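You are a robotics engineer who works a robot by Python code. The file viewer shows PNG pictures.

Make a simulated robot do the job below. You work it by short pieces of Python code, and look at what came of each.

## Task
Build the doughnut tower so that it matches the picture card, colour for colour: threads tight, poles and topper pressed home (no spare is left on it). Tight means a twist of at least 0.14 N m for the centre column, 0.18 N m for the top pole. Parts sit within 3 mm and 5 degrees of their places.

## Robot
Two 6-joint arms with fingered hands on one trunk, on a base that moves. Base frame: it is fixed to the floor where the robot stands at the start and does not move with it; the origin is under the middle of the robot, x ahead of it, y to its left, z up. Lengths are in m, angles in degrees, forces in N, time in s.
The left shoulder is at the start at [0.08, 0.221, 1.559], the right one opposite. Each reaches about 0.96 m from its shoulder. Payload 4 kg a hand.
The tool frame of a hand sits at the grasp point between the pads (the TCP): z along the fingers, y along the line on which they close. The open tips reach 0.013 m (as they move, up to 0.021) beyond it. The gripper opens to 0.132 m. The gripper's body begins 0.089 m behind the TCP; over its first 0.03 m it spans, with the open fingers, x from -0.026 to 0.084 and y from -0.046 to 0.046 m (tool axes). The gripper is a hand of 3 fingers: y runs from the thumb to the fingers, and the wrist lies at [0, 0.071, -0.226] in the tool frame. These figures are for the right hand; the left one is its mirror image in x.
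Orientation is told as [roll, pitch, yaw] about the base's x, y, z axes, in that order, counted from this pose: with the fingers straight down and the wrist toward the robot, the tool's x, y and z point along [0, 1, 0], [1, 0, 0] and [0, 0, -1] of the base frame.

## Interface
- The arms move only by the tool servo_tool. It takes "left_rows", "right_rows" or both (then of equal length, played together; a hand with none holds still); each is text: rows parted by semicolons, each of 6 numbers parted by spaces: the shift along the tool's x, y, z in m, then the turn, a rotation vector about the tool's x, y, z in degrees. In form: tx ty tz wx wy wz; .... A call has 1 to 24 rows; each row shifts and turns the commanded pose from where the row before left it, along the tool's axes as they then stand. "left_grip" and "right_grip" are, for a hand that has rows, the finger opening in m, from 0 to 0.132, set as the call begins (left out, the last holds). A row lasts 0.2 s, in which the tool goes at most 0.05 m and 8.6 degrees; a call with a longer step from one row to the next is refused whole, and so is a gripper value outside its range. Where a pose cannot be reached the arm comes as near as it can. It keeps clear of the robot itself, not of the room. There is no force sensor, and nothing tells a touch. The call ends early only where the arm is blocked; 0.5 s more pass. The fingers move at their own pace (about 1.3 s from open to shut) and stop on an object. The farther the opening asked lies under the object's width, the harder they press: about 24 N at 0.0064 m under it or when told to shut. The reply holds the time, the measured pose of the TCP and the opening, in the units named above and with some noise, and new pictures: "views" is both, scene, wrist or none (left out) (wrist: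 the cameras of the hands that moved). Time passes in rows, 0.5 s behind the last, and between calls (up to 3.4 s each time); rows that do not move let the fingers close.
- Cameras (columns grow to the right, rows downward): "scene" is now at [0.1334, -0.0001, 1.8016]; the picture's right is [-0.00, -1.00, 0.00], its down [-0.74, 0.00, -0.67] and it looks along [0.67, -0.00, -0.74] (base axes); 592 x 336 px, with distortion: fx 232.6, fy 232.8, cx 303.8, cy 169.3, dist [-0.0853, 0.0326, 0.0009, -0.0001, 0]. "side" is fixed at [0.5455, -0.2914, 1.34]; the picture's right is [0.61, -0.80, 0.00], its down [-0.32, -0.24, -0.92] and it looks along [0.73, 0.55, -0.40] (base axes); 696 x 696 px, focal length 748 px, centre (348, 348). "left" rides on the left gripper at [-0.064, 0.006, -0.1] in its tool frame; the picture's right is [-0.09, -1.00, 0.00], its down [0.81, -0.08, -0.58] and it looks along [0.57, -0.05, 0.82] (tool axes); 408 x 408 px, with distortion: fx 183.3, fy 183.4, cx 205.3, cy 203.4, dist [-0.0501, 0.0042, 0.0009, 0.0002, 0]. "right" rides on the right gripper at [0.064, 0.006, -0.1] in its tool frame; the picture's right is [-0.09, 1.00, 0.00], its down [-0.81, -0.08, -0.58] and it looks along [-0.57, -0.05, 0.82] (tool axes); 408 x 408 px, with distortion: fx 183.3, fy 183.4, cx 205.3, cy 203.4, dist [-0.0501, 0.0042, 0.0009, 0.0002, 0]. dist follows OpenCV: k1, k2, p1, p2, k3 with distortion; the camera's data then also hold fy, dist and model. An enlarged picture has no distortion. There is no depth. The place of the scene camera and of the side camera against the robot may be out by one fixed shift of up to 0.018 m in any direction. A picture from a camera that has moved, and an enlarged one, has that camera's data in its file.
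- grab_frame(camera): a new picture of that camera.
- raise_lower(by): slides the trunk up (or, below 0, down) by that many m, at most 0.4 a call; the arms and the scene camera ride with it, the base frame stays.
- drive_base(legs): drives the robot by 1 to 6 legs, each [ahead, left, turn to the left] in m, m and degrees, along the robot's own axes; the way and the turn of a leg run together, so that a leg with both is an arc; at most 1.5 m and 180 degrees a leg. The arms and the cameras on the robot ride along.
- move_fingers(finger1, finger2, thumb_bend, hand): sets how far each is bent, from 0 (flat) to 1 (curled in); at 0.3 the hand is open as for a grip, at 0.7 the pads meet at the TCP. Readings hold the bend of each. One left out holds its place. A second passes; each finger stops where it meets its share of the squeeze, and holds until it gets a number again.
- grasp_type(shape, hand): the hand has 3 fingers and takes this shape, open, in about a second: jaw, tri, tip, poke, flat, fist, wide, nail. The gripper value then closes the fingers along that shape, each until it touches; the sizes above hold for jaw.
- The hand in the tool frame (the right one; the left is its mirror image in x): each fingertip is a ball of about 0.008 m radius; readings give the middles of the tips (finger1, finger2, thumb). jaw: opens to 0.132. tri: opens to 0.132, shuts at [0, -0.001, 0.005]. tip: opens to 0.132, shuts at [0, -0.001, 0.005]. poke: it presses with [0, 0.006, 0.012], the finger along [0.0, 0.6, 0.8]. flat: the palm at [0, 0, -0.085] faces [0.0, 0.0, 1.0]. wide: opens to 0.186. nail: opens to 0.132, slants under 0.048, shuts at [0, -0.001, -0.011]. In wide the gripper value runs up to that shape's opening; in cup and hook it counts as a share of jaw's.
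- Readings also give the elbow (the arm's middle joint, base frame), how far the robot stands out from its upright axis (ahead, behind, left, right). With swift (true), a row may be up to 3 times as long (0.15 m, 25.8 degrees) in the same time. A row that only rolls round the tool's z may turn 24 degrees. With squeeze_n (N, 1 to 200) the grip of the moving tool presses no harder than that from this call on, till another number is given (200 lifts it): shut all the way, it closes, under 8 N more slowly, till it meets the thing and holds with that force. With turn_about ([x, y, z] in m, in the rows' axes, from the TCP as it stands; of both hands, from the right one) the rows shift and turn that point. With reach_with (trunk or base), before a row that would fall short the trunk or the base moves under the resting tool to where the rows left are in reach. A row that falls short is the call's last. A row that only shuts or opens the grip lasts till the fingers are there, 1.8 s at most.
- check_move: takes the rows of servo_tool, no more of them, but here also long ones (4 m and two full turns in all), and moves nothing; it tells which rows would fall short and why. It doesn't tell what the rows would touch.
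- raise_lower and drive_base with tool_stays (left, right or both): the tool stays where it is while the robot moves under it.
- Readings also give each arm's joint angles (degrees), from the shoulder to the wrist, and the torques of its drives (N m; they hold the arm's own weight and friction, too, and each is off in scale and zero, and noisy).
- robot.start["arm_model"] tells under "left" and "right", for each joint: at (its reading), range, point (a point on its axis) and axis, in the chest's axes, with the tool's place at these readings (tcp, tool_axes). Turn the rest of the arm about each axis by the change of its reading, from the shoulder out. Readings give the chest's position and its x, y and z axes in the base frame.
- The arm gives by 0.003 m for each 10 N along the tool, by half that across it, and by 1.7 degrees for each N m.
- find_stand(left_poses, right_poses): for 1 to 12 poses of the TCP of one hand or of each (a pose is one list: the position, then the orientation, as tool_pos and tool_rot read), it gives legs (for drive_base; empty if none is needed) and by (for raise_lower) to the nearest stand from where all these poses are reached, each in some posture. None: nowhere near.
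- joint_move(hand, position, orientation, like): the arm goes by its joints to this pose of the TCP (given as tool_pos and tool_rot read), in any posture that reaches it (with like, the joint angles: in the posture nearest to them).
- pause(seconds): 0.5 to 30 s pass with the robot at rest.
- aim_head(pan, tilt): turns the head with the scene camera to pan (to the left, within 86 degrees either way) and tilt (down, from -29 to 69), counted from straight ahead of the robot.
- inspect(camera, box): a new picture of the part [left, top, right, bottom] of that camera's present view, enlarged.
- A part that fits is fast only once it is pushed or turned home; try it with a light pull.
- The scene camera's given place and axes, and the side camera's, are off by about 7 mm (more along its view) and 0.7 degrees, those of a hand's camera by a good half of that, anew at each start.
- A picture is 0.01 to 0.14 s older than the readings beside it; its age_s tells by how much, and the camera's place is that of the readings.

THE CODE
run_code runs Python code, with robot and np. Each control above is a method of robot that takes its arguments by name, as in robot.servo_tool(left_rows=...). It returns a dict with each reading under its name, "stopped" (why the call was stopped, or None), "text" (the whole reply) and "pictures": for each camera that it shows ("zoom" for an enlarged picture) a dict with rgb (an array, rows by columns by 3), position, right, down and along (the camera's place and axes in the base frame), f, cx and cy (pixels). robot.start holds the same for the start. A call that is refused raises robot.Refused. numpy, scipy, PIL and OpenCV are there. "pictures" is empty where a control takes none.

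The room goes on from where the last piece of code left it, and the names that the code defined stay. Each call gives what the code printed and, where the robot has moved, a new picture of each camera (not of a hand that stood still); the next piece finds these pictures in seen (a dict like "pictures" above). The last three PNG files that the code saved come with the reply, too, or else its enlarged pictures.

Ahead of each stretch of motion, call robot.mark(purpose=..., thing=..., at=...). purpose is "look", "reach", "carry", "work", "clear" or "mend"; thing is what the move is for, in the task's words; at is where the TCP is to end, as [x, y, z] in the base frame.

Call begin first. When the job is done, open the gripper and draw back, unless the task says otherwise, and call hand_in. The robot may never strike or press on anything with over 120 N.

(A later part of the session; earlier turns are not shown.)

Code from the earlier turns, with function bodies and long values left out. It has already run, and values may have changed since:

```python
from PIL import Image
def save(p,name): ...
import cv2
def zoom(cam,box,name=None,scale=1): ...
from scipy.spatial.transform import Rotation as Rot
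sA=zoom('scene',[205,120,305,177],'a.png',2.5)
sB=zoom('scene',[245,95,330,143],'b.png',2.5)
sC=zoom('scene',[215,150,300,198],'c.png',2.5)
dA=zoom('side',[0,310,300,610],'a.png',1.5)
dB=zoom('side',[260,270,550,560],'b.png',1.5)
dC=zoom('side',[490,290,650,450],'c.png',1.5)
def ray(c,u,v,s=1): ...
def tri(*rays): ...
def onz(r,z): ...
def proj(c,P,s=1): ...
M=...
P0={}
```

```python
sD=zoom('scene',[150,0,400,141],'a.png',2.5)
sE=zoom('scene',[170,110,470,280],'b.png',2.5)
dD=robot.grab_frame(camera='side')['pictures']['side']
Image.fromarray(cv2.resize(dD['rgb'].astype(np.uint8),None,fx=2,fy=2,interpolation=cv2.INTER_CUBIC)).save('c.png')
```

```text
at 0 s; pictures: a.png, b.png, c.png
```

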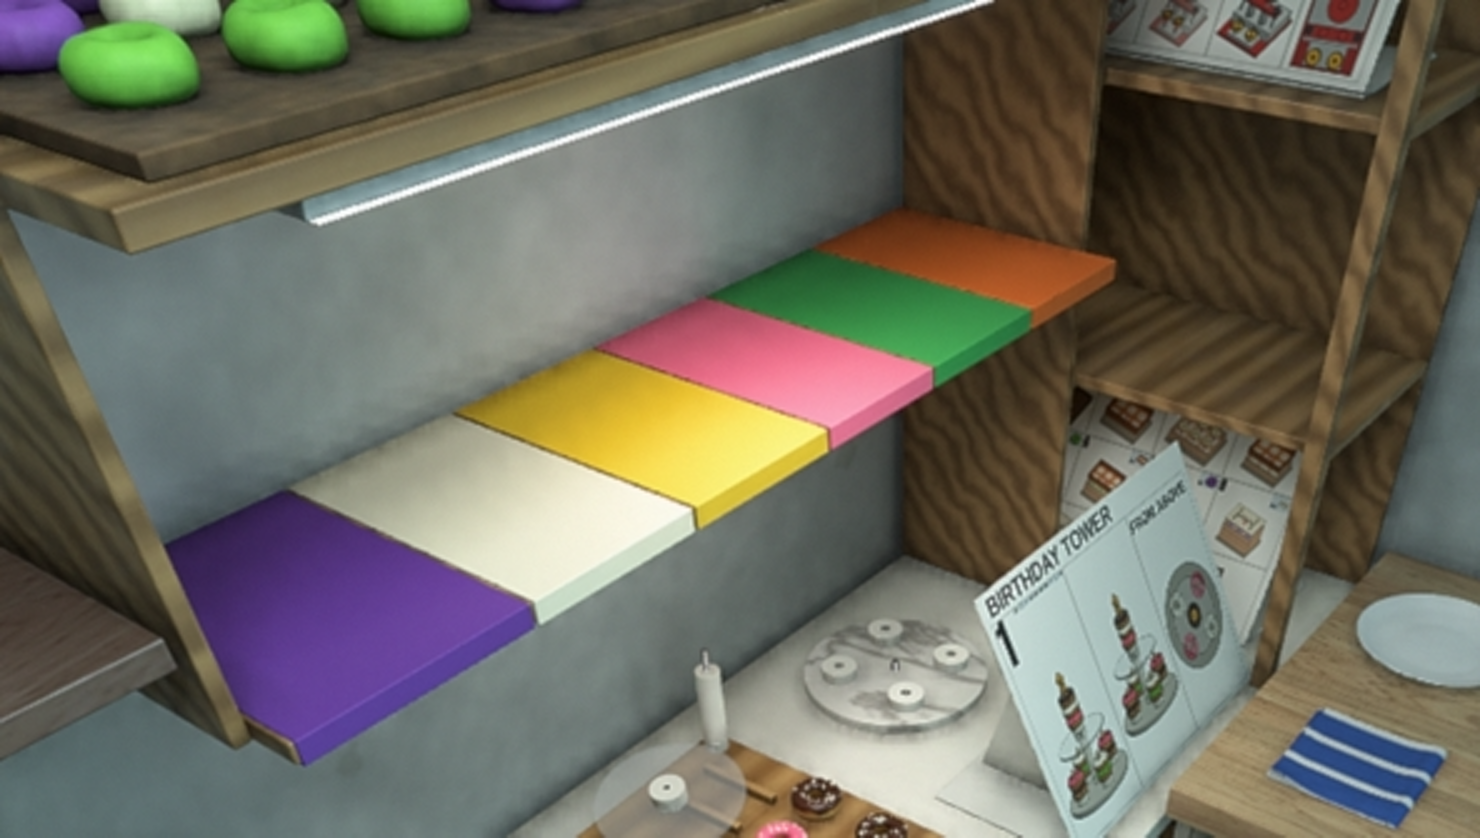

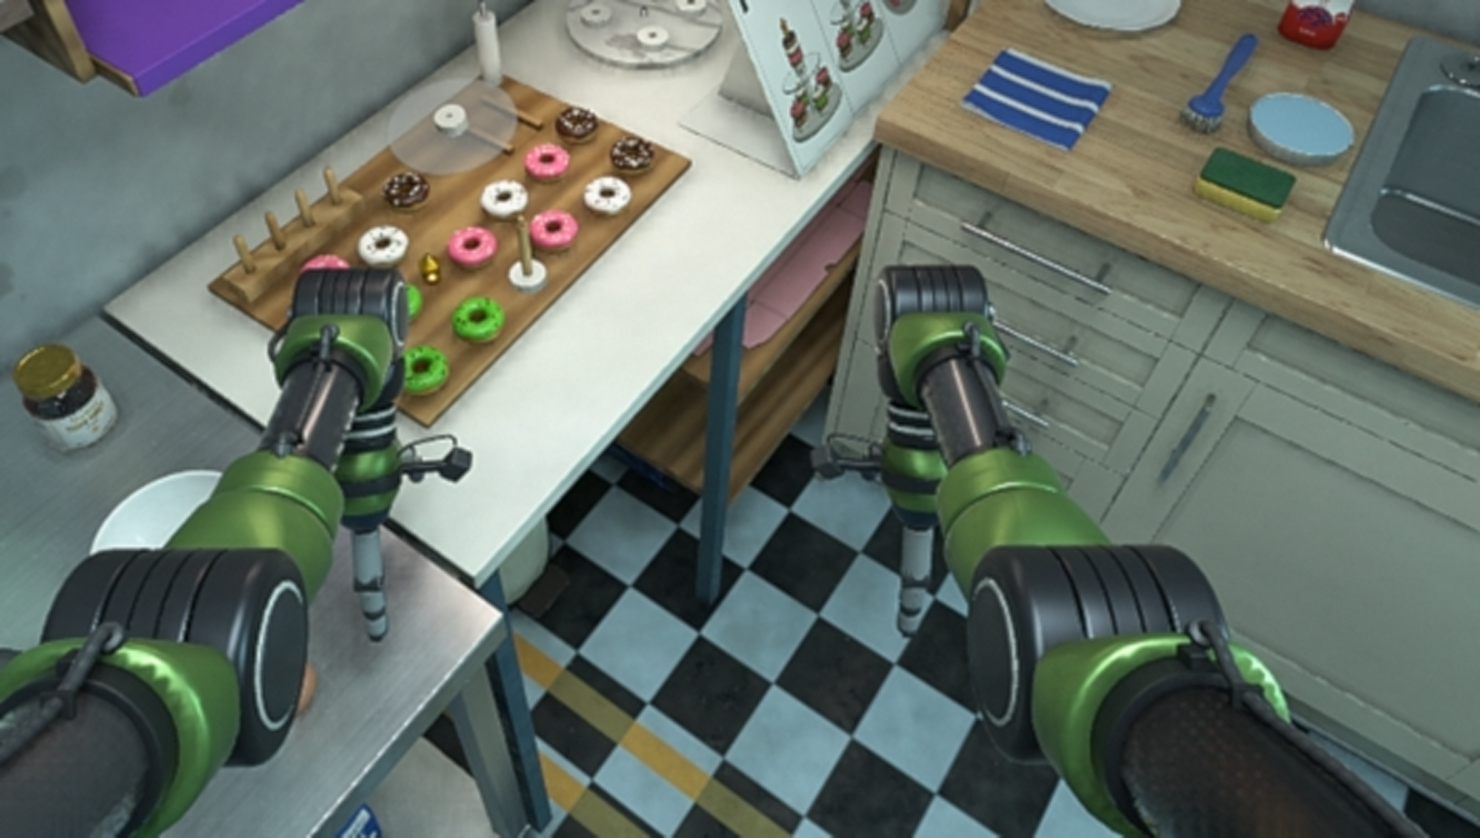

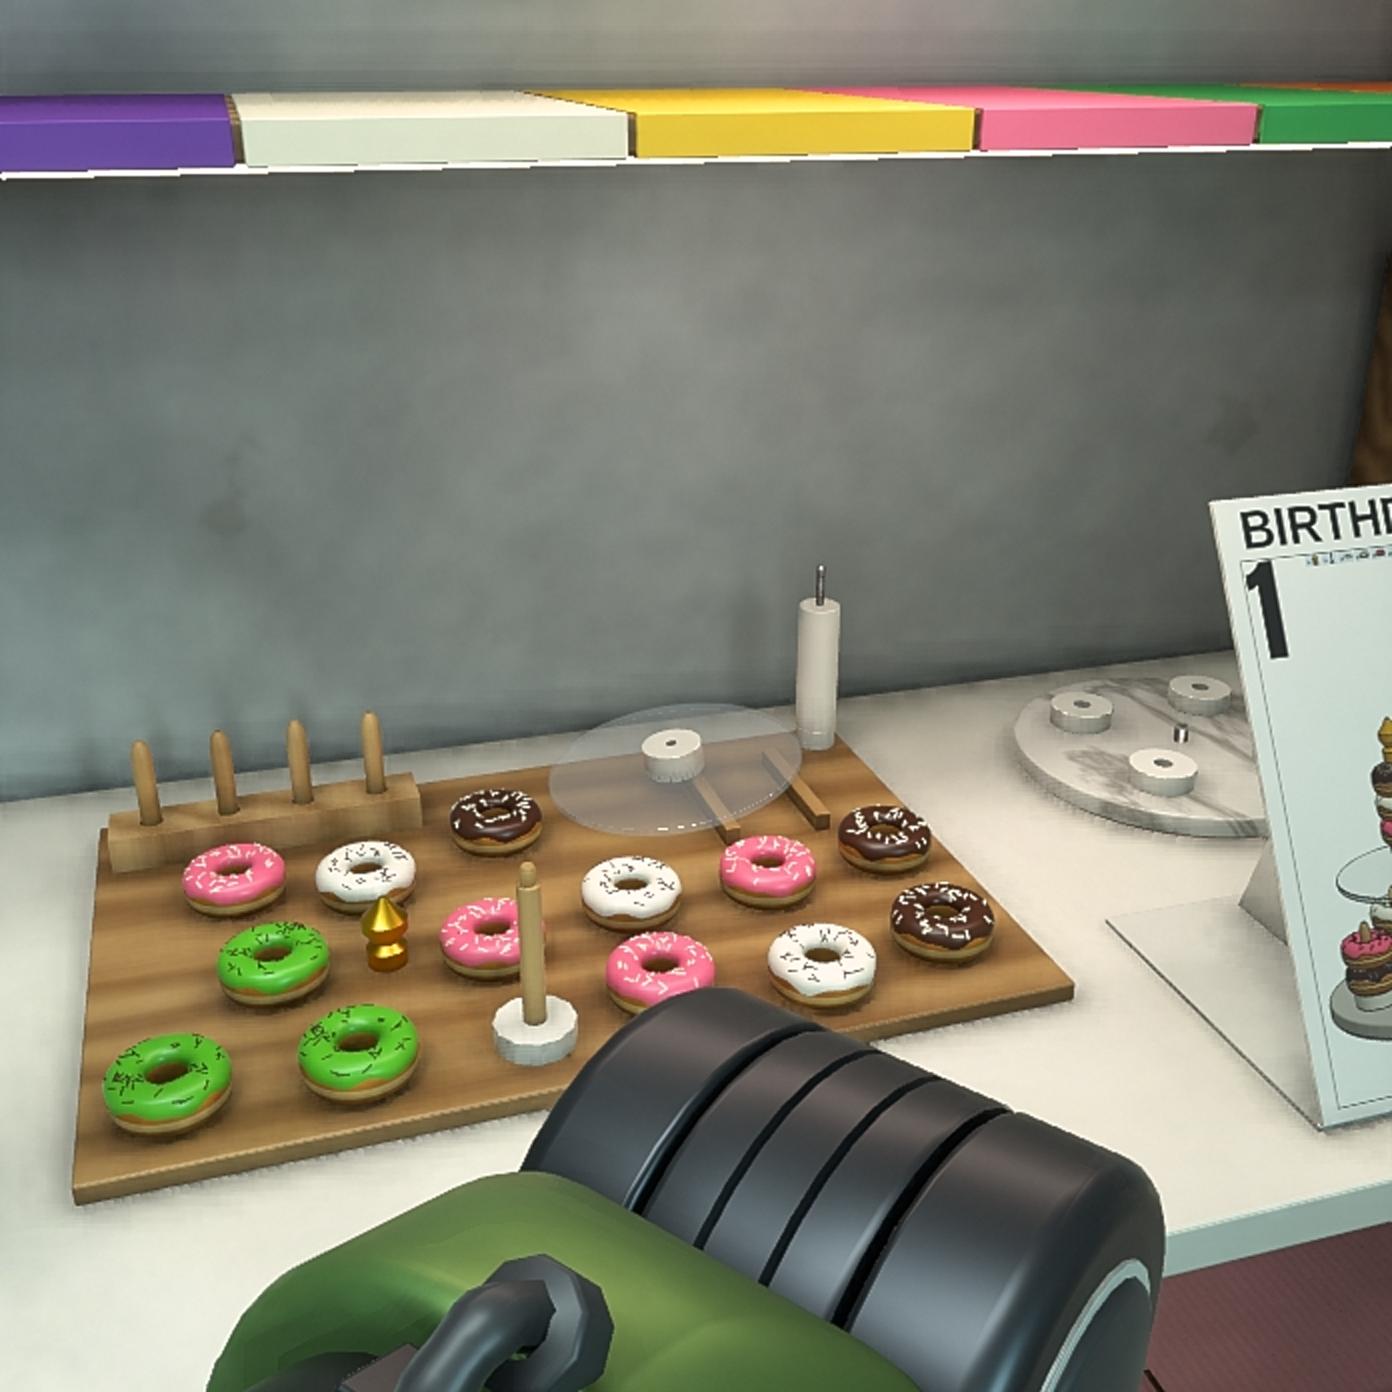

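```python
th=np.radians(-33.7)
Uax=np.array([np.cos(th),np.sin(th),0]);Vax=np.array([-np.sin(th),np.cos(th),0])
def T(p): p=np.asarray(p);return np.array([p@Uax,p@Vax,p[2]])
def B(u,v,z): return u*Uax+v*Vax+np.array([0,0,z])
M2={'shelf1':((sD,536,624,2.5),(dD,240,165,2)),'shelf2':((sD,697,530,2.5),(dD,633,158,2)),'shelf3':((sD,830,450,2.5),(dD,978,151,2)),'shelf4':((sD,933,388,2.5),(dD,1259,143,2)),
'shelf2t':((sD,695,507,2.5),(dD,632,113,2)),
'cardTL':((sD,976,600,2.5),(dD,1211,502,2)),'cardBL':((sE,800,177,2.5),(dD,1322,1130,2)),'cardfoot':((sE,679,124,2.5),(dD,1105,921,2))}
for k,(a,b) in M2.items():
    p,e=tri(ray(*a),ray(*b));print(k,T(p),np.round(e,4))
for k,p in P0.items(): print(k,T(p))
zt=0.868
for k,a in {'tabFL':(sE,478,577,2.5),'tabBL':(sE,104,308,2.5),'tabFR':(sE,870,138,2.5),'tabBR':(sD,905,555,2.5),'post':(sD,1262,685,2.5),'steelFR':(sE,500,612,2.5)}.items(): print(k,T(onz(ray(*a),zt)))
print('cardTR',T(onz(ray(sD,1177,443,2.5),1.137)))
for z in (0.88,0.9,0.92): print('counter',T(onz(ray(sE,877,115,2.5),z)),T(onz(ray(sE,1480,365,2.5),z)))
print('cab floor',T(onz(ray(sE,825,450,2.5),0.1)),'leg',T(onz(ray(sE,708,603,2.5),0)),T(onz(ray(sE,540,830,2.5),0)))
print('shelf ends',T(onz(ray(sD,303,765,2.5),1.275)),T(onz(ray(sD,1115,280,2.5),1.275)))
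print('robot',T([0,0,0]),'side cam',T(dD['position']))
```

```text
shelf1 [0.6512 0.7614 1.2899] [0.0006 0.0006]
shelf2 [0.8236 0.7541 1.2891] [0.0008 0.0008]
shelf3 [0.9977 0.749  1.2886] [0.001 0.001]
shelf4 [1.1571 0.7439 1.2888] [0.0021 0.0021]
shelf2t [0.8234 0.753  1.3085] [0.0005 0.0005]
cardTL [1.0831 0.6457 1.133 ] [0.0004 0.0004]
cardBL [1.0882 0.5051 0.8613] [0.0022 0.0022]
cardfoot [1.0846 0.6875 0.8697] [0.0012 0.0012]
pole1 [0.5645 0.9273 0.9576]
pole2 [0.6094 0.9274 0.9572]
pole3 [0.6547 0.9273 0.9569]
pole4 [0.6999 0.9268 0.9566]
pole1b [0.5639 0.9286 0.9033]
pole4b [0.6995 0.9273 0.9025]
topper [0.6818 0.7635 0.9222]
toppole [0.7414 0.6708 0.9806]
toppoleb [0.7418 0.6716 0.8911]
hub [0.8941 0.9174 0.9095]
colstud [1.0113 0.9471 1.0111]
coltop [1.0111 0.9468 0.9831]
sockL [1.2079 0.9125 0.8944]
sockB [1.3099 0.9122 0.8938]
sockF [1.2073 0.8118 0.8936]
stud [1.2587 0.8623 0.8916]
trayFL [0.5254 0.6328 0.8799]
trayFR [1.0286 0.6327 0.8741]
trayBL [0.5305 0.9712 0.8811]
rail1 [0.9005 0.8259 0.8899]
rail2 [0.9601 0.8255 0.8906]
rackFL [0.5399 0.9088 0.9051]
rackFR [0.7248 0.909  0.9019]
tabFL [0.4265 0.4846 0.868 ]
tabBL [0.4485 1.0553 0.868 ]
tabFR [1.2038 0.463  0.868 ]
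tabBR [1.5154 1.0195 0.868 ]
post [1.4981 0.4691 0.868 ]
steelFR [0.4107 0.4454 0.868 ]
cardTR [1.4914 0.6281 1.137 ]
counter [1.238  0.4714 0.88  ] [ 1.2107 -0.2554  0.88  ]
counter [1.2136 0.4628 0.9   ] [ 1.1869 -0.2483  0.9   ]
counter [1.1891 0.4542 0.92  ] [ 1.163  -0.2411  0.92  ]
cab floor [1.2424 0.4523 0.1   ] leg [0.9065 0.4954 0.    ] [0.4447 0.5124 0.    ]
shelf ends [0.4576 0.7865 1.275 ] [1.5327 0.7473 1.275 ]
robot [0. 0. 0.] side cam [0.6155 0.0602 1.34  ]
at 0 s; pictures: none, as the robot has not moved
```

```python
import time, os
print(os.cpu_count())
AM=robot.start['arm_model']
def rotm(ax,a):
    ax=np.asarray(ax,float);n=np.linalg.norm(ax)
    if n<1e-9: return np.eye(3)
    x,y,z=ax/n;K=np.array([[0,-z,y],[z,0,-x],[-y,x,0]])
    return np.eye(3)+np.sin(a)*K+(1-np.cos(a))*K@K
def fk_all(h,q,cp,cR):
    m=AM[h];R=cR.copy();t=np.array(cp,float);fr=[]
    for i in range(7):
        Ri=rotm(m['axis'][i],np.radians(q[i]-m['at'][i]));p=np.array(m['point'][i])
        t=t+R@(p-Ri@p);R=R@Ri;fr.append((R.copy(),t.copy()))
    return fr,R@np.array(m['tcp'])+t,R@np.array(m['tool_axes']).T
R0=np.array([[0,1,0],[1,0,0],[0,0,-1]],float).T
def rpy2R(r): return Rot.from_euler('xyz',r,degrees=True).as_matrix()@R0
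def R2rpy(R): return Rot.from_matrix(R@R0.T).as_euler('xyz',degrees=True)
S=robot.start
cp=np.array(S['chest position']);cR=np.array(S['chest axes']).T
for h in('left','right'):
    fr,p,R=fk_all(h,S[h+'_joint angles'],cp,cR);print(p,R2rpy(R),S[h+'_tool_pos'],S[h+'_tool_rot'])
a=zoom('scene',[40,150,290,336],'a.png',2.5); armA=a
print(a['f'],a['cx'],a['cy'])
for i in (3,4,5,6): 
    P=cR@np.array(AM['left']['point'][i])+cp; print(i,P,proj(a,P,2.5),np.dot(P-a['position'],a['along']),proj(dD,P,2),np.dot(P-dD['position'],dD['along']))
hl=zoom('left',[204,0,408,204],'b.png',2);hr=zoom('right',[0,0,204,204],'c.png',2)
```

```text
2
[0.5973 0.2205 0.9436] [ 0.0024 -0.1075 -0.0014] [0.6, 0.2215, 0.9411] [-0.1, 0.1, 0.0]
[ 0.5976 -0.2211  0.944 ] [-0.0057 -0.2075  0.    ] [0.6, -0.2216, 0.9433] [0.0, 0.2, 0.0]
397.3 542.8 35.3
3 [0.345  0.2205 1.2894] [[936.2275 447.914 ]] 0.521034741664 [[-4303.7779   560.8773]] 0.15823853568000001
4 [0.4419 0.2205 1.2259] [[1010.658   338.9343]] 0.6331741692 [[-2069.3317   771.0054]] 0.254342162864
5 [0.6675 0.2205 1.1693] [[1091.6548  125.7167]] 0.826957756128 [[-433.9973  669.8459]] 0.441444008736
6 [0.6226 0.2205 1.1156] [[1094.6949  207.6723]] 0.836440174216 [[-557.5836  890.203 ]] 0.43038840692
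at 0 s; pictures: a.png, b.png, c.png
```

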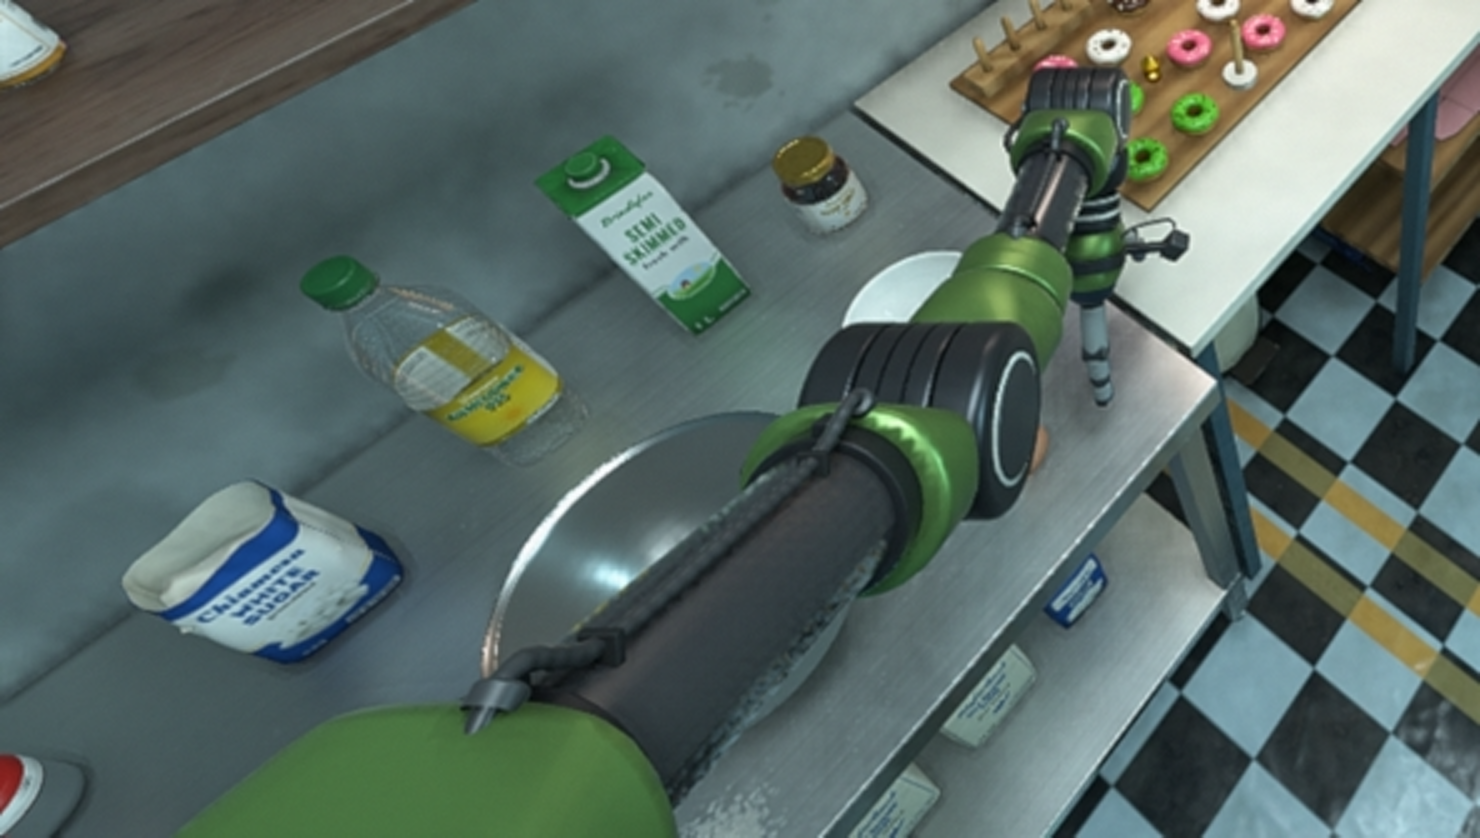

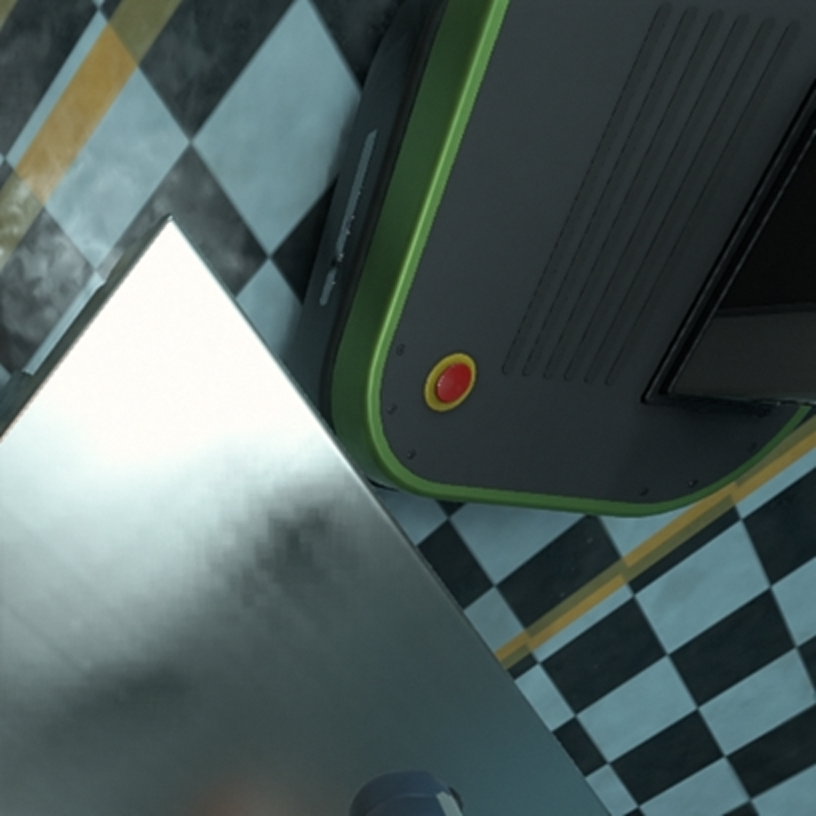

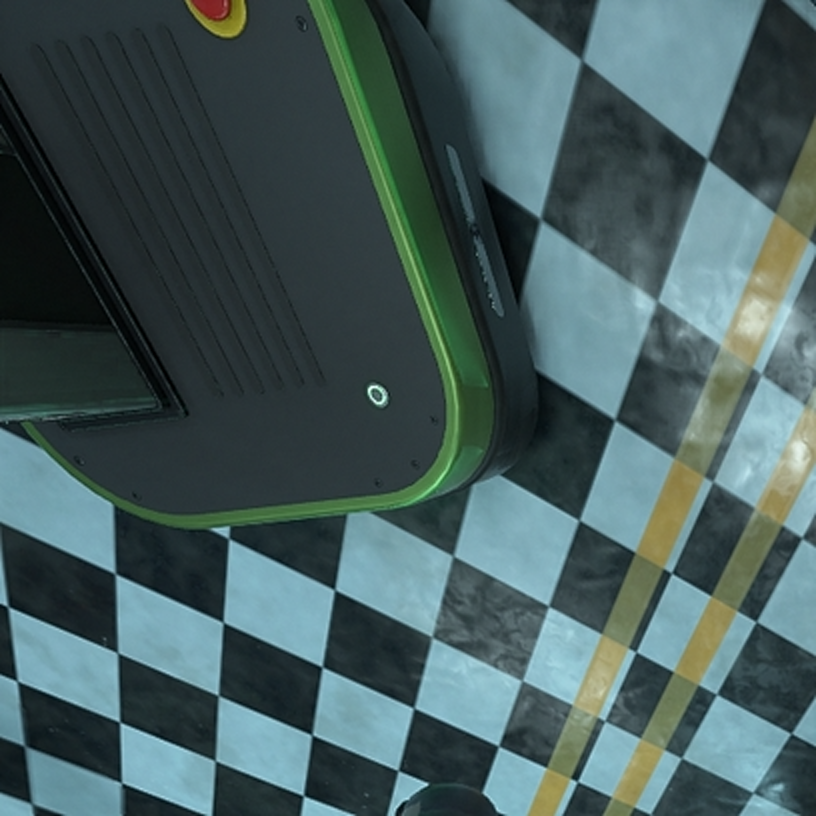

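```python
pb,e=tri(ray(hl,452,381,2),ray(hr,208,2,2));print('button',pb,e)
for z in (pb[2]-0.02,):
    for uv in [(488,0),(375,370),(375,430),(410,488),(620,508),(700,495),(805,410),(642,403),(816,80)]: print('L',uv,onz(ray(hl,*uv,2),z))
    for uv in [(315,0),(452,380),(445,460),(410,498),(200,522),(100,495),(25,425),(190,418)]: print('R',uv,onz(ray(hr,*uv,2),z))
print(onz(ray(hr,538,400,2),0.05),onz(ray(hr,465,130,2),0.05))
def circ(c,ax,r,n=48):
    ax=np.asarray(ax,float);ax/=np.linalg.norm(ax);a=np.cross(ax,[0.3,0.5,0.8]);a/=np.linalg.norm(a);b=np.cross(ax,a)
    t=np.linspace(0,2*np.pi,n);return np.asarray(c)+r*(np.outer(np.cos(t),a)+np.outer(np.sin(t),b))
def over(c,curves,name,s=2,col=(255,0,0)):
    im=cv2.resize(np.asarray(c['rgb']).astype(np.uint8),None,fx=s,fy=s,interpolation=cv2.INTER_CUBIC)
    for cv in curves:
        uv=proj(c,cv,s)-0.5
        if len(uv)==1: cv2.drawMarker(im,tuple(np.round(uv[0]).astype(int)),col,cv2.MARKER_CROSS,12,1)
        else: cv2.polylines(im,[np.round(uv*16).astype(np.int32)],False,col,1,cv2.LINE_AA,4)
    Image.fromarray(im).save(name)
W=cR@np.array(AM['right']['point'][5])+cp+[0.0025,0,0];E=cR@np.array(AM['right']['point'][3])+cp
cs=[circ(W+[0,d,0],[0,1,0],0.038) for d in(-0.04,0.04)]
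over(dD,cs,'a.png',1.5)
cs+=[circ(E+[0,d,0],[0,1,0],0.052) for d in(-0.055,0.055)]
a=zoom('scene',[330,150,440,280]);over(a,cs,'b.png',2.5)
```

```text
button [0.1332 0.1292 0.2297] [np.float64(0.0038347358727526233), np.float64(0.003834735872752548)]
L (488, 0) [ 0.2255 -0.1277  0.2097]
L (375, 370) [0.2124 0.127  0.2097]
L (375, 430) [0.1893 0.1801 0.2097]
L (410, 488) [0.1243 0.2325 0.2097]
L (620, 508) [-0.1332  0.23    0.2097]
L (700, 495) [-0.2178  0.2082  0.2097]
L (805, 410) [-0.2726  0.1182  0.2097]
L (642, 403) [-0.0901  0.1286  0.2097]
L (816, 80) [-0.0849 -0.1112  0.2097]
R (315, 0) [0.207  0.1296 0.2097]
R (452, 380) [ 0.2108 -0.1357  0.2097]
R (445, 460) [ 0.1712 -0.2081  0.2097]
R (410, 498) [ 0.1134 -0.2424  0.2097]
R (200, 522) [-0.1495 -0.2446  0.2097]
R (100, 495) [-0.2477 -0.2062  0.2097]
R (25, 425) [-0.2791 -0.1325  0.2097]
R (190, 418) [-0.0921 -0.143   0.2097]
[ 0.237  -0.1628  0.05  ] [0.2424 0.083  0.05  ]
at 0 s; pictures: a.png, b.png
```

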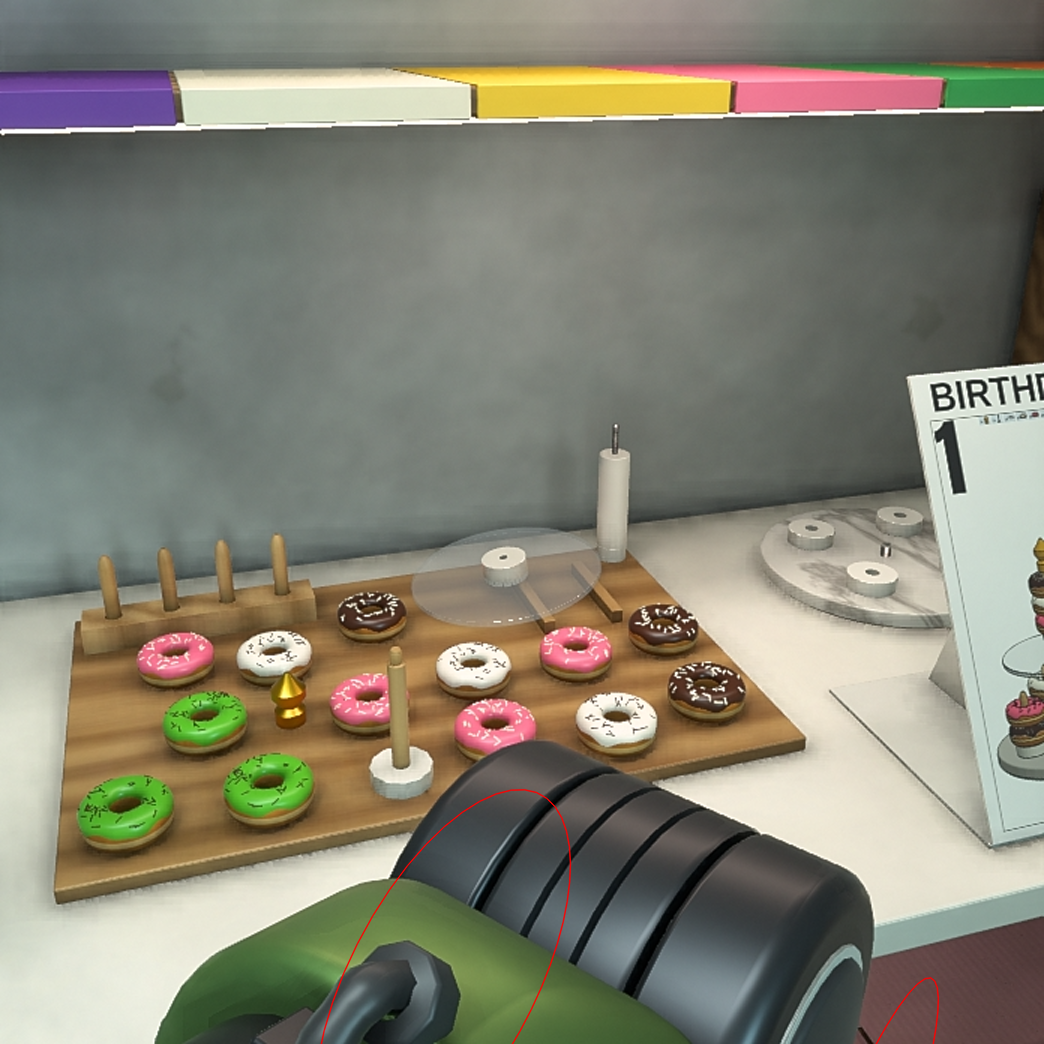

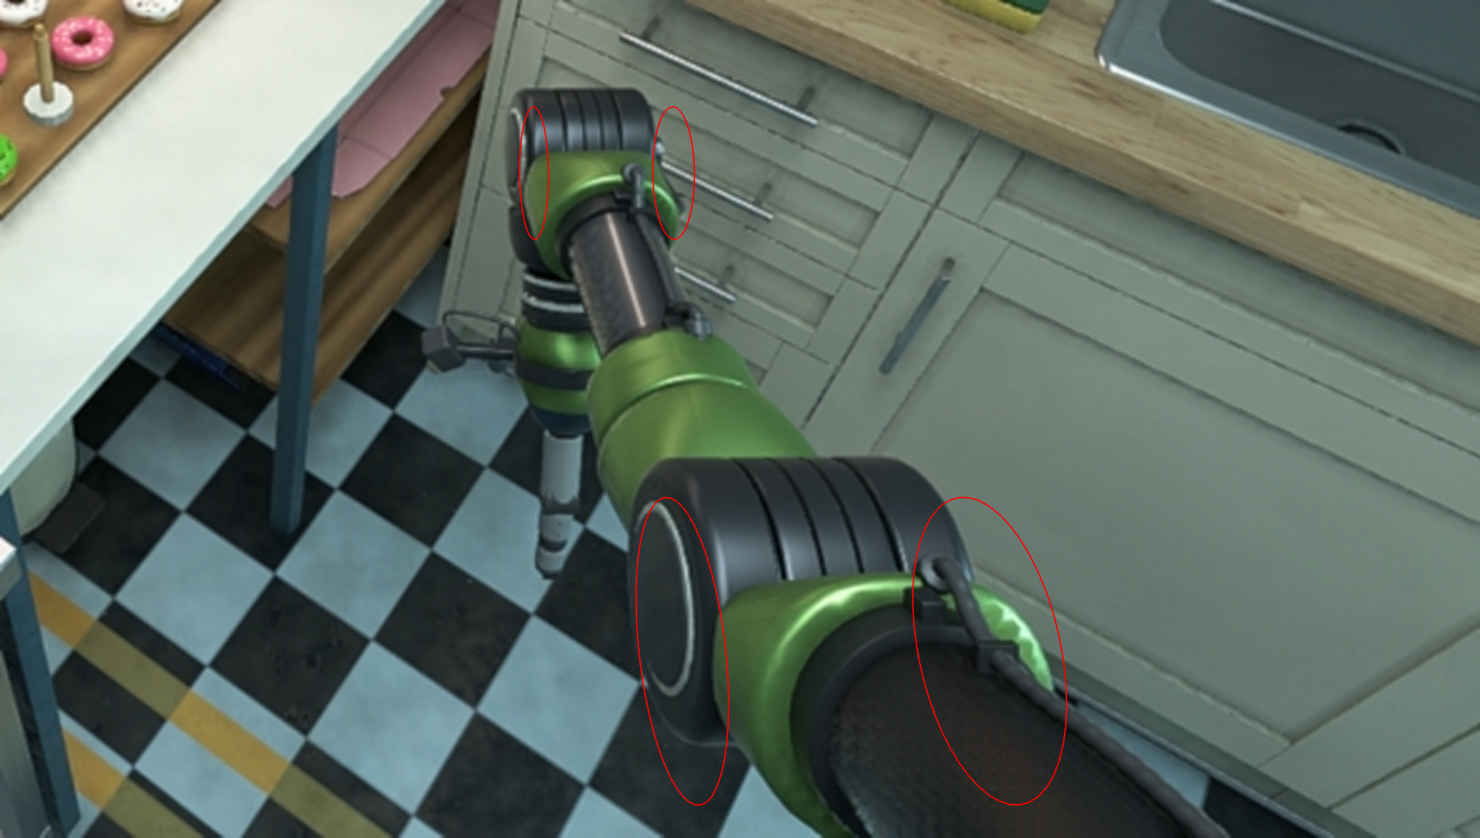

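```python
RT=np.stack([Uax,Vax,[0,0,1]],1)   # table axes in base frame
def wrap(a): return (a+180)%360-180
class Arm:
    def __init__(s,h):
        m=AM[h];s.h=h;s.at=np.array(m['at']);s.pt=np.array(m['point']);s.ax=np.array(m['axis']);s.rng=np.array(m['range'])
        s.tcp=np.array(m['tcp']);s.TR=np.array(m['tool_axes']).T
        u,_,vt=np.linalg.svd(s.TR);s.TR=u@vt
        s.wt=s.TR.T@(s.pt[5]-s.tcp)
        s.sh=s.pt[1];e=s.pt[3]-s.sh;f=s.pt[5]-s.pt[3]
        s.L1=np.hypot(e[0],e[2]);s.L2=np.hypot(f[0],f[2]);s.a1=np.arctan2(e[2],e[0]);s.a2=np.arctan2(f[2],f[0])
        s.sg=1 if h=='left' else -1
    def ik(s,p,R,cp,cR):
        # p,R,cp,cR in one frame; returns list of joint vectors
        p=cR.T@(p-cp);R=cR.T@R
        w=p+R@s.wt-s.sh
        q1=np.arctan2(w[1],w[0]);r=np.hypot(w[0],w[1]);d=np.hypot(r,w[2])
        if d>s.L1+s.L2-1e-4 or d<0.05: return []
        b=np.arctan2(w[2],r)
        A1=b+np.arccos(np.clip((s.L1**2+d*d-s.L2**2)/(2*s.L1*d),-1,1));A2=b-np.arccos(np.clip((s.L2**2+d*d-s.L1**2)/(2*s.L2*d),-1,1))
        return s._rest(q1,A1,A2,R)
    def _rest(s,q1,A1,A2,R):
        d2=A1-s.a1;d4=A2-s.a2-d2
        Rf=rotm([0,0,1],q1)@rotm([0,-1,0],d2+d4)
        Rw=Rf.T@R@s.TR.T
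        a5=s.ax[4]/np.linalg.norm(s.ax[4]);a6=np.array([0,-1.,0]);a7=s.ax[6]/np.linalg.norm(s.ax[6])
        t=Rw@a7;out=[]
        c=np.cross(a6,a7);A=a5@a7;Bq=a5@c;C=a5@t;h=np.hypot(A,Bq)
        for sg in(1,-1):
            d6=np.arctan2(Bq,A)+sg*np.arccos(np.clip(C/h,-1,1))
            R6=rotm(a6,d6);v=R6@a7
            vp=v-a5*(a5@v);tp=t-a5*(a5@t);d5=np.arctan2(a5@np.cross(vp,tp),vp@tp)
            R7=(rotm(a5,d5)@R6).T@Rw;x=R7@a6;d7=np.arctan2(a7@np.cross(a6,x),a6@x)
            out.append(wrap(s.at+np.degrees([q1*s.sg,d2,0,d4,d5,d6,d7])))
        return out
ARM={h:Arm(h) for h in('left','right')}
for h in ARM:
    print(ARM[h].ik(np.array(S[h+'_tool_pos']),rpy2R(S[h+'_tool_rot']),cp,cR),ARM[h].L1,ARM[h].L2,ARM[h].wt)
rows='0 0 -0.1 0 0 0'
r=robot.check_move(right_rows='0 0.1 0 0 0 0');print(r['text']);print(r.keys())
r=robot.check_move(right_rows='0 -0.1 0 0 0 0');print(r['text'])
```

```text
[array([  0.1384,  60.9167,   0.    ,  -9.3321, 179.9666,  91.6843, 179.8239]), array([  0.1384,  60.9167,   0.    ,  -9.3321,  -0.0104, -91.6922,  -0.1754])] 0.3768905676718376 0.3440953646883375 [ 0.      0.0707 -0.2256]
[array([  0.0505,  61.4214,   0.    , -10.0388, 179.9719,  91.5841, 179.9568]), array([  0.0505,  61.4214,   0.    , -10.0388,  -0.0281, -91.5901,  -0.0432])] 0.37689311482169585 0.34412686614096255 [-0.      0.0708 -0.2257]
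right hand would fall short: row 1 (row 1: the arm is stretched; short by 0.082 m and 0.0 degrees; no clear posture reaches the last pose from here; it does with the base 0.424 m ahead and 0.424 to the left; with reach_with the robot looks for a place from which the rows are in reach)
right fingertips at the last pose, as now bent (base frame): [[0.772, -0.209, 0.939], [0.772, -0.233, 0.939], [0.623, -0.221, 0.94]]
dict_keys(['stopped', 'text', 'right hand would fall short', 'right fingertips at the last pose, as now bent (base frame)', 'pictures'])
right hand would fall short: row 1 (row 1: joint 5 at its end (1 is at the shoulder); short by 0.099 m and 0.0 degrees; no clear posture reaches the last pose from here; it does with the base 0.45 m ahead and 0.0 to the left; it does with the tool turned by [21.0, -21.0, 0.0] degrees about the base axes; with reach_with the robot looks for a place from which the rows are in reach)
right fingertips at the last pose, as now bent (base frame): [[0.572, -0.209, 0.939], [0.572, -0.233, 0.939], [0.423, -0.221, 0.94]]
at 0 s; pictures: scene, side
```

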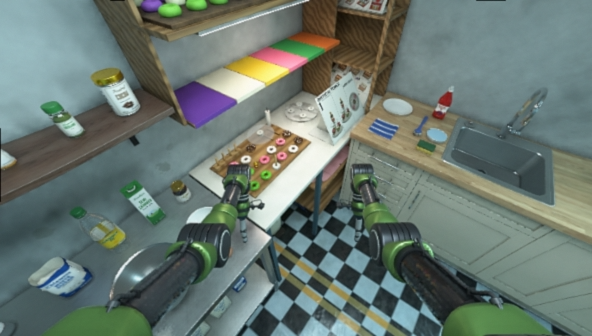

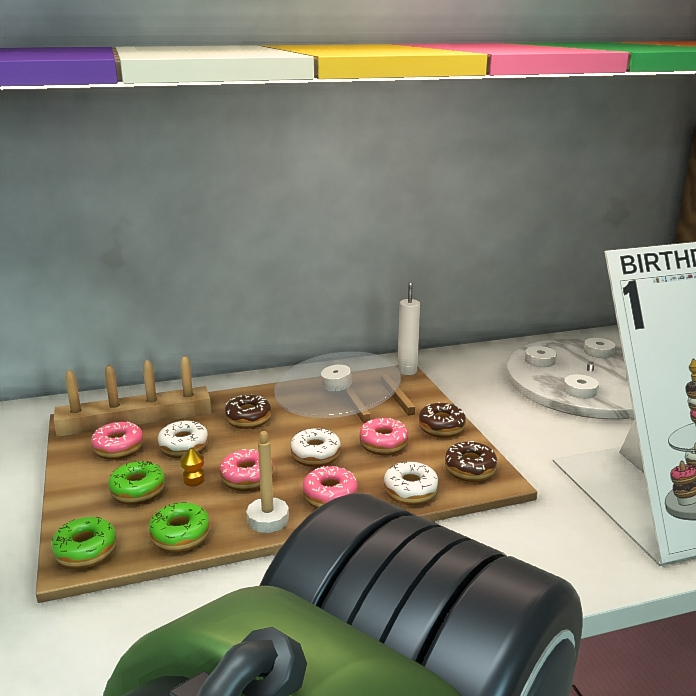

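```python
def _ik(s,p,R,cp,cR):
    p=cR.T@(p-cp);R=cR.T@R
    w=p+R@s.wt-s.sh
    q1=np.arctan2(w[1],w[0]);r=np.hypot(w[0],w[1]);d=np.hypot(r,w[2])
    if d>s.L1+s.L2-1e-4 or d<0.05: return []
    b=np.arctan2(w[2],r)
    A1=b-np.arccos(np.clip((s.L1**2+d*d-s.L2**2)/(2*s.L1*d),-1,1));A2=b+np.arccos(np.clip((s.L2**2+d*d-s.L1**2)/(2*s.L2*d),-1,1))
    return s._rest(q1,A1,A2,R)
Arm.ik=_ik
for h in ARM: print(ARM[h].ik(np.array(S[h+'_tool_pos']),rpy2R(S[h+'_tool_rot']),cp,cR))
def seg(a,b,ra,rb,n):
    t=np.linspace(0,1,n)[:,None];return np.hstack([np.array(a)*(1-t)+np.array(b)*t,ra*(1-t)+rb*t])
def link_spheres(h):
    A=ARM[h];pt=A.pt;y=np.array([0,1.,0]);L={}
    L['upper']=(1,seg(pt[1],pt[3],0.06,0.045,8))
    L['elbow']=(3,seg(pt[3]-0.02*y,pt[3]+0.02*y,0.056,0.056,3))
    a5=A.ax[4]
    L['fore1']=(3,seg(pt[3],pt[4]-a5*0.05,0.048,0.038,6))
    L['fore2']=(4,np.vstack([seg(pt[4]-a5*0.05,pt[5]+a5*0.06,0.033,0.033,8),seg(pt[5]+a5*0.05,pt[5]+a5*0.02,0.04,0.04,3)]))
    L['wrist']=(4,seg(pt[5]-0.012*y,pt[5]+0.012*y,0.041,0.041,3))
    return L
LS={h:link_spheres(h) for h in ARM}
def hand_spheres(h,gap=0.06):
    sx=-1 if h=='left' else 1
    w=np.array([0,0.0707,-0.2256]);a=np.array([0,-0.643,0.766]);H={}
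    H['neck']=seg(w,w+a*0.11,0.038,0.036,5)
    H['palm']=np.vstack([seg([0,-0.02,-0.115],[0,0.02,-0.115],0.029,0.029,3),[[0,0,-0.135,0.04]]])
    H['cam']=np.array([[sx*0.066,0.006,-0.108,0.022],[sx*0.045,0.006,-0.115,0.018]])
    f=[]
    for x,s in((0.012,1),(-0.012,1),(0,-1)):
        mid=[x,s*max(0.035,0.03+gap*0.3),-0.035]
        f+= [seg([x,s*0.03,-0.09],mid,0.013,0.011,4),seg(mid,[x,s*(gap/2+0.008),0.005],0.011,0.008,4)]
    H['fing']=np.vstack(f)
    return H
def arm_pts(h,q,cp,cR,gap=0.06,pR=None):
    fr,p,R=fk_all(h,q,cp,cR);o={}
    for k,(i,s) in LS[h].items(): o[k]=np.hstack([s[:,:3]@fr[i][0].T+fr[i][1],s[:,3:]])
    for k,s in hand_spheres(h,gap).items(): o[k]=np.hstack([s[:,:3]@R.T+p,s[:,3:]])
    return o
def dbox(P,lo,hi):
    d=np.maximum(np.array(lo)-P,P-np.array(hi));return np.linalg.norm(np.maximum(d,0),axis=1)+np.minimum(d.max(1),0)
ENV=dict(dz=-0.008,du=0.005,dv=-0.008)
def env_d(P):
    P=P-[ENV['du'],ENV['dv'],ENV['dz']];o={}
    o['shelf']=dbox(P,[0.45,0.748,1.283],[1.54,1.1,1.31])
    o['shelf2']=dbox(P,[0.40,0.70,1.60],[1.54,1.1,1.75])
    o['wall']=1.035-P[:,1]
    o['cab']=dbox(P,[1.50,0.45,0.8],[2,1.1,2.2])
    o['table']=dbox(P,[0.42,0.48,0.83],[1.6,1.1,0.866])
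    o['counter']=dbox(P,[1.19,-2,0],[2,0.47,0.91])
    c=np.array([0.14,0.272]);L=np.linalg.norm(c);c/=L;r=P[:,1:]-[0.505,0.861]
    o['card']=dbox(np.stack([P[:,0],r@c,r@[c[1],-c[0]]],1),[1.083,0,0],[1.5,L,0.006])
    return o
def clearance(h,q,cp,cR,gap=0.06,skip=()):
    o=arm_pts(h,q,cp,cR,gap);ks=[];P=[]
    for k,s in o.items(): ks+=[k]*len(s);P.append(s)
    P=np.vstack(P);best=(9,None)
    for e,d in env_d(P[:,:3]).items():
        d=d-P[:,3]
        if e=='table': d=d+np.array([0.05 if k=='fing' else 0 for k in ks])
        i=d.argmin()
        if d[i]<best[0]: best=(d[i],ks[i]+'-'+e)
    return best
def chest(u,v,hd,z): return np.array([u,v,z])+rotm([0,0,1],np.radians(hd))@[0.006,0,0],rotm([0,0,1],np.radians(hd))
def Rtool(yaw,ay=0,ax=0):
    # yaw: heading (table frame) of tool y; then tilt about tool y and tool x
    return rotm([0,0,1],np.radians(yaw))@R0@rotm([0,1,0],np.radians(ay))@rotm([1,0,0],np.radians(ax))
def jm(h,q):
    r=ARM[h].rng;m=np.minimum(q-r[:,0],r[:,1]-q);m[2]=99;m[3]=min(m[3],q[3]-14);return m.min()
def yawmap(h,st,p,ay=0,ax=0,step=15,gap=0.05):
    cp_,cR_=chest(*st);out=''
    for yaw in range(-180,180,step):
        sol=[q for q in ARM[h].ik(np.array(p),Rtool(yaw,ay,ax),cp_,cR_) if jm(h,q)>1]
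        if not sol: out+=' .  ';continue
        q=min(sol,key=lambda q:abs(q[4]));c=clearance(h,q,cp_,cR_,gap)
        out+=('%2d'%min(99,int(c[0]*1000)) if c[0]>0 else ' x')+c[1].split('-')[1][:2] 
    return out
C0=np.array([1.264,0.854])
print(' '*34+''.join('%4d'%y for y in range(-180,180,15)))
for h,st in [('right',(0.92,0.21,90)),('right',(0.80,0.21,90)),('left',(0.75,0.19,0)),('left',(0.85,0.19,0)),('left',(0.86,0.17,45))]:
    for z in (1.3,1.4,1.5,1.58):
        print('%-34s'%str((h,)+st+(z,)),yawmap(h,st+(z,),[*C0,0.935]))
```

```text
[array([  0.1384,  40.4519,   0.    ,  33.5721, 179.9644, 114.1239, 179.8142]), array([   0.1384,   40.4519,    0.    ,   33.5721,   -0.0105, -114.1318,   -0.1756])]
[array([  0.0505,  40.2969,   0.    ,  34.2483, 179.9691, 114.7468, 179.9447]), array([   0.0505,   40.2969,    0.    ,   34.2483,   -0.0309, -114.7528,   -0.0553])]
                                  -180-165-150-135-120-105 -90 -75 -60 -45 -30 -15   0  15  30  45  60  75  90 105 120 135 150 165
('right', 0.92, 0.21, 90, 1.3)      xca xca xca xca xca .   xca xca xca xca xca .   .   .   .   .   .   .   .   .   .   .   .   .  
('right', 0.92, 0.21, 90, 1.4)      xca xca xca xca xca .   xca xca xca xca xca xca xca .   .   .   .   .   .   .   .   .   .   xca
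('right', 0.92, 0.21, 90, 1.5)      5ca xca xca xca xca .   xca xca xca xca xca13ca21ca38ca42sh .   .   .   .   .  21wa31wa30ca12ca
('right', 0.92, 0.21, 90, 1.58)    42sh48ca37ca33ca27ca .  24ca26ca33ca42ca54ca35sh .   .   .   .   .   .   .   .   .   .   .  15sh
('right', 0.8, 0.21, 90, 1.3)       xca xca xca xca .   .   xca xca xca xca xca .   .   .   .   .   .   .   .   .   .   .   .   xca
('right', 0.8, 0.21, 90, 1.4)       xca xca xca xca .   xca xca xca xca xca xca xca xca .   .   .   .   .   .   .   .   xca xca xca
('right', 0.8, 0.21, 90, 1.5)      16ca11ca xca xca xca xca 1ca 2ca 5ca14ca31ca51sh .   .   .   .   .   .   .   .   .   .  43sh32ca
('right', 0.8, 0.21, 90, 1.58)      .  41sh53ca46ca40ca38ca40ca47ca53sh .   .   .   .   .   .   .   .   .   .   .   .   .   .   .  
('left', 0.75, 0.19, 0, 1.3)       23ca24ca17ca .   xca xca xca xca xca xca .   .   .   .   .   .   .   .   .   .   .   6ca14ca19ca
('left', 0.75, 0.19, 0, 1.4)       12ca 8ca xca .   xca xca xca xca xca xca xca13ca .   .   .   .   .   .   .  26ca16ca19ca17ca15ca
('left', 0.75, 0.19, 0, 1.5)       32ca20ca11ca .   xca xca 5ca15ca30ca51ca .   .   .   .   .   .   .   .   .   .   .  11sh40sh46ca
('left', 0.75, 0.19, 0, 1.58)      14sh36sh49sh .  48ca52ca48sh .   .   .   .   .   .   .   .   .   .   .   .   .   .   .   .   .  
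('left', 0.85, 0.19, 0, 1.3)        xca xca xca .   .   xca xca xca xca xca .   .   .   .   .   .   .   .   .   .   .   .   .   xca
('left', 0.85, 0.19, 0, 1.4)        xca xca xca .   .   xca xca xca xca xca xca .   .   .   .   .   .   .   .   .   .   xca xca xca
('left', 0.85, 0.19, 0, 1.5)        xca xca xca xca xca xca xca xca xca xca 8ca22ca39ca .   .   .   .   .   .  38sh36ca20ca 9ca xca
('left', 0.85, 0.19, 0, 1.58)      43ca32ca25ca19ca17ca18ca21ca27ca36ca49ca37sh 4sh .   .   .   .   .   .   .   .   .   0sh23sh43sh
('left', 0.86, 0.17, 45, 1.3)      30ca25ca16ca .   xca xca xca xca xca xca .   .   .   .   .   .   .   .   .   .   .  33ca33ca32ca
('left', 0.86, 0.17, 45, 1.4)      31ca18ca 7ca .   xca xca xca 5ca37ca .   .   .   .   .   .   .   .   .   .   .   .   .  44sh43ca
('left', 0.86, 0.17, 45, 1.5)       .  37sh51ca .  42ca52ca .   .   .   .   .   .   .   .   .   .   .   .   .   .   .   .   .   .  
('left', 0.86, 0.17, 45, 1.58)      .   .   .   .   .   .   .   .   .   .   .   .   .   .   .   .   .   .   .   .   .   .   .   .
at 0 s; pictures: none, as the robot has not moved
```

```python
def st_from_sh(us,vs,zs,hd=15,h='left'):
    o=rotm([0,0,1],np.radians(hd))@[0.08,0.2208*ARM[h].sg,0];return (us-o[0],vs-o[1],hd,zs)
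def score(h,st,ps,yaw,ay=0,ax=0,gap=0.06,flip=False):
    cp_,cR_=chest(*st);m=9
    for p in ps:
        sol=[q for q in ARM[h].ik(np.array(p),Rtool(yaw,ay,ax),cp_,cR_) if (q[5]>0)==flip and jm(h,q)>3]
        if not sol: return -1
        m=min(m,clearance(h,sol[0],cp_,cR_,gap)[0])
        if m<0: return m
    return m
socks={'BL':C0+[-.051,.051],'BR':C0+[.051,.051],'FL':C0+[-.051,-.051],'FR':C0+[.051,-.051]}
t0=time.time()
def rngs(ok,ys):
    o=[];s=None
    for y,k in list(zip(ys,ok))+[(None,False)]:
        if k and s is None: s=y
        if k: e=y
        if not k and s is not None: o.append('%d..%d'%(s,e));s=None
    return ','.join(o) or '-'
ys=list(range(60,400,10))
for us,vs in [(0.70,0.44),(0.74,0.44),(0.78,0.44),(0.82,0.44),(0.86,0.44),(0.72,0.49),(0.78,0.49)]:
    for zs in (1.25,1.35,1.42,1.49,1.55):
        st=st_from_sh(us,vs,zs);o=[]
        for k,s in socks.items():
            o.append(k+':'+rngs([score('left',st,[[*s,0.895],[*s,0.97]],y)>0.015 for y in ys],ys))
        o.append('col:'+rngs([score('left',st,[[*C0,0.93],[*C0,0.95]],y)>0.015 for y in ys],ys))
        print(us,vs,zs,'  '.join(o))
print(time.time()-t0)
```

```text
0.7 0.44 1.25 BL:130..210,240..320  BR:190..200,230..230  FL:140..200,230..230  FR:130..160  col:120..200,230..240
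0.7 0.44 1.35 BL:150..210,240..300  BR:-  FL:120..200  FR:150..160  col:140..200,230..230
0.7 0.44 1.42 BL:180..210,240..270  BR:-  FL:110..200,230..230  FR:180..190  col:160..200,230..270
0.7 0.44 1.49 BL:-  BR:-  FL:140..200,290..290  FR:-  col:200..200,230..240
0.7 0.44 1.55 BL:-  BR:-  FL:180..200,230..250  FR:-  col:-
0.74 0.44 1.25 BL:140..210,240..310  BR:160..200  FL:150..200  FR:150..170  col:130..200,240..240
0.74 0.44 1.35 BL:130..210,240..320  BR:190..200,230..230,250..250  FL:130..200  FR:130..130  col:120..200,320..320
0.74 0.44 1.42 BL:150..210,240..300  BR:-  FL:120..200  FR:150..160  col:140..200,300..300
0.74 0.44 1.49 BL:190..210,240..270  BR:-  FL:120..200,320..320  FR:190..200,230..240  col:170..210,230..280
0.74 0.44 1.55 BL:-  BR:-  FL:150..200,280..280  FR:-  col:210..210,230..240
0.78 0.44 1.25 BL:150..210,250..280  BR:-  FL:160..200  FR:-  col:140..200,240..250
0.78 0.44 1.35 BL:130..210,240..270  BR:160..200  FL:140..200  FR:-  col:120..210
0.78 0.44 1.42 BL:140..210,240..270,310..330  BR:190..210,230..250  FL:130..200  FR:130..140  col:120..200,320..330
0.78 0.44 1.49 BL:170..210,240..300  BR:-  FL:110..210  FR:160..170  col:150..210,280..300
0.78 0.44 1.55 BL:210..210,240..260  BR:-  FL:130..210,300..310  FR:200..200  col:180..210,230..270
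0.82 0.44 1.25 BL:160..210,250..260  BR:-  FL:170..180  FR:-  col:150..200
0.82 0.44 1.35 BL:140..210,250..260  BR:-  FL:150..210  FR:-  col:130..210
0.82 0.44 1.42 BL:130..210,240..250  BR:170..190,280..290  FL:140..200  FR:-  col:120..190
0.82 0.44 1.49 BL:150..220,240..250,290..320  BR:210..210,240..250  FL:120..200  FR:130..150  col:130..200,300..330
0.82 0.44 1.55 BL:190..220,240..290  BR:-  FL:110..200,330..340  FR:160..200,260..270  col:160..210,240..300
0.86 0.44 1.25 BL:170..210,250..250  BR:-  FL:-  FR:-  col:160..190
0.86 0.44 1.35 BL:150..220,250..250  BR:-  FL:160..200  FR:-  col:170..200
0.86 0.44 1.42 BL:140..220  BR:310..310  FL:140..180  FR:-  col:160..160
0.86 0.44 1.49 BL:140..220,320..340  BR:180..210,240..280  FL:130..190  FR:110..130,330..330  col:110..180,320..350
0.86 0.44 1.55 BL:170..220,250..310  BR:-  FL:110..190  FR:140..180,290..300  col:150..210,270..330
0.72 0.49 1.25 BL:140..200,240..300  BR:150..200,230..240  FL:150..190,230..260  FR:120..190  col:130..200,230..280
0.72 0.49 1.35 BL:130..200,240..320  BR:170..200,230..260  FL:130..200,230..230  FR:120..180  col:100..200,230..240,330..330
0.72 0.49 1.42 BL:140..210,230..310  BR:-  FL:120..200,230..230  FR:140..180  col:130..200,230..240,290..310
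0.72 0.49 1.49 BL:180..210,230..270  BR:-  FL:120..200,230..230,320..320  FR:180..190,220..240  col:170..200,230..280
0.72 0.49 1.55 BL:-  BR:-  FL:150..200,230..240,270..290  FR:-  col:200..200,230..250
0.78 0.49 1.25 BL:160..210,240..290  BR:130..200,230..230  FL:170..170,260..260  FR:140..190  col:150..200,240..270
0.78 0.49 1.35 BL:140..210,240..310  BR:130..200,230..230  FL:140..200,230..230  FR:130..170  col:130..200,230..240
0.78 0.49 1.42 BL:130..210,240..320  BR:160..200,230..230,270..280  FL:130..200  FR:100..160  col:110..200
0.78 0.49 1.49 BL:150..210,240..310  BR:-  FL:110..200  FR:140..170,290..290  col:140..200,230..230,290..320
0.78 0.49 1.55 BL:190..210,240..280  BR:-  FL:120..200,320..340  FR:170..200,220..260  col:160..200,230..300
9.789530754089355
at 0 s; pictures: none, as the robot has not moved
```

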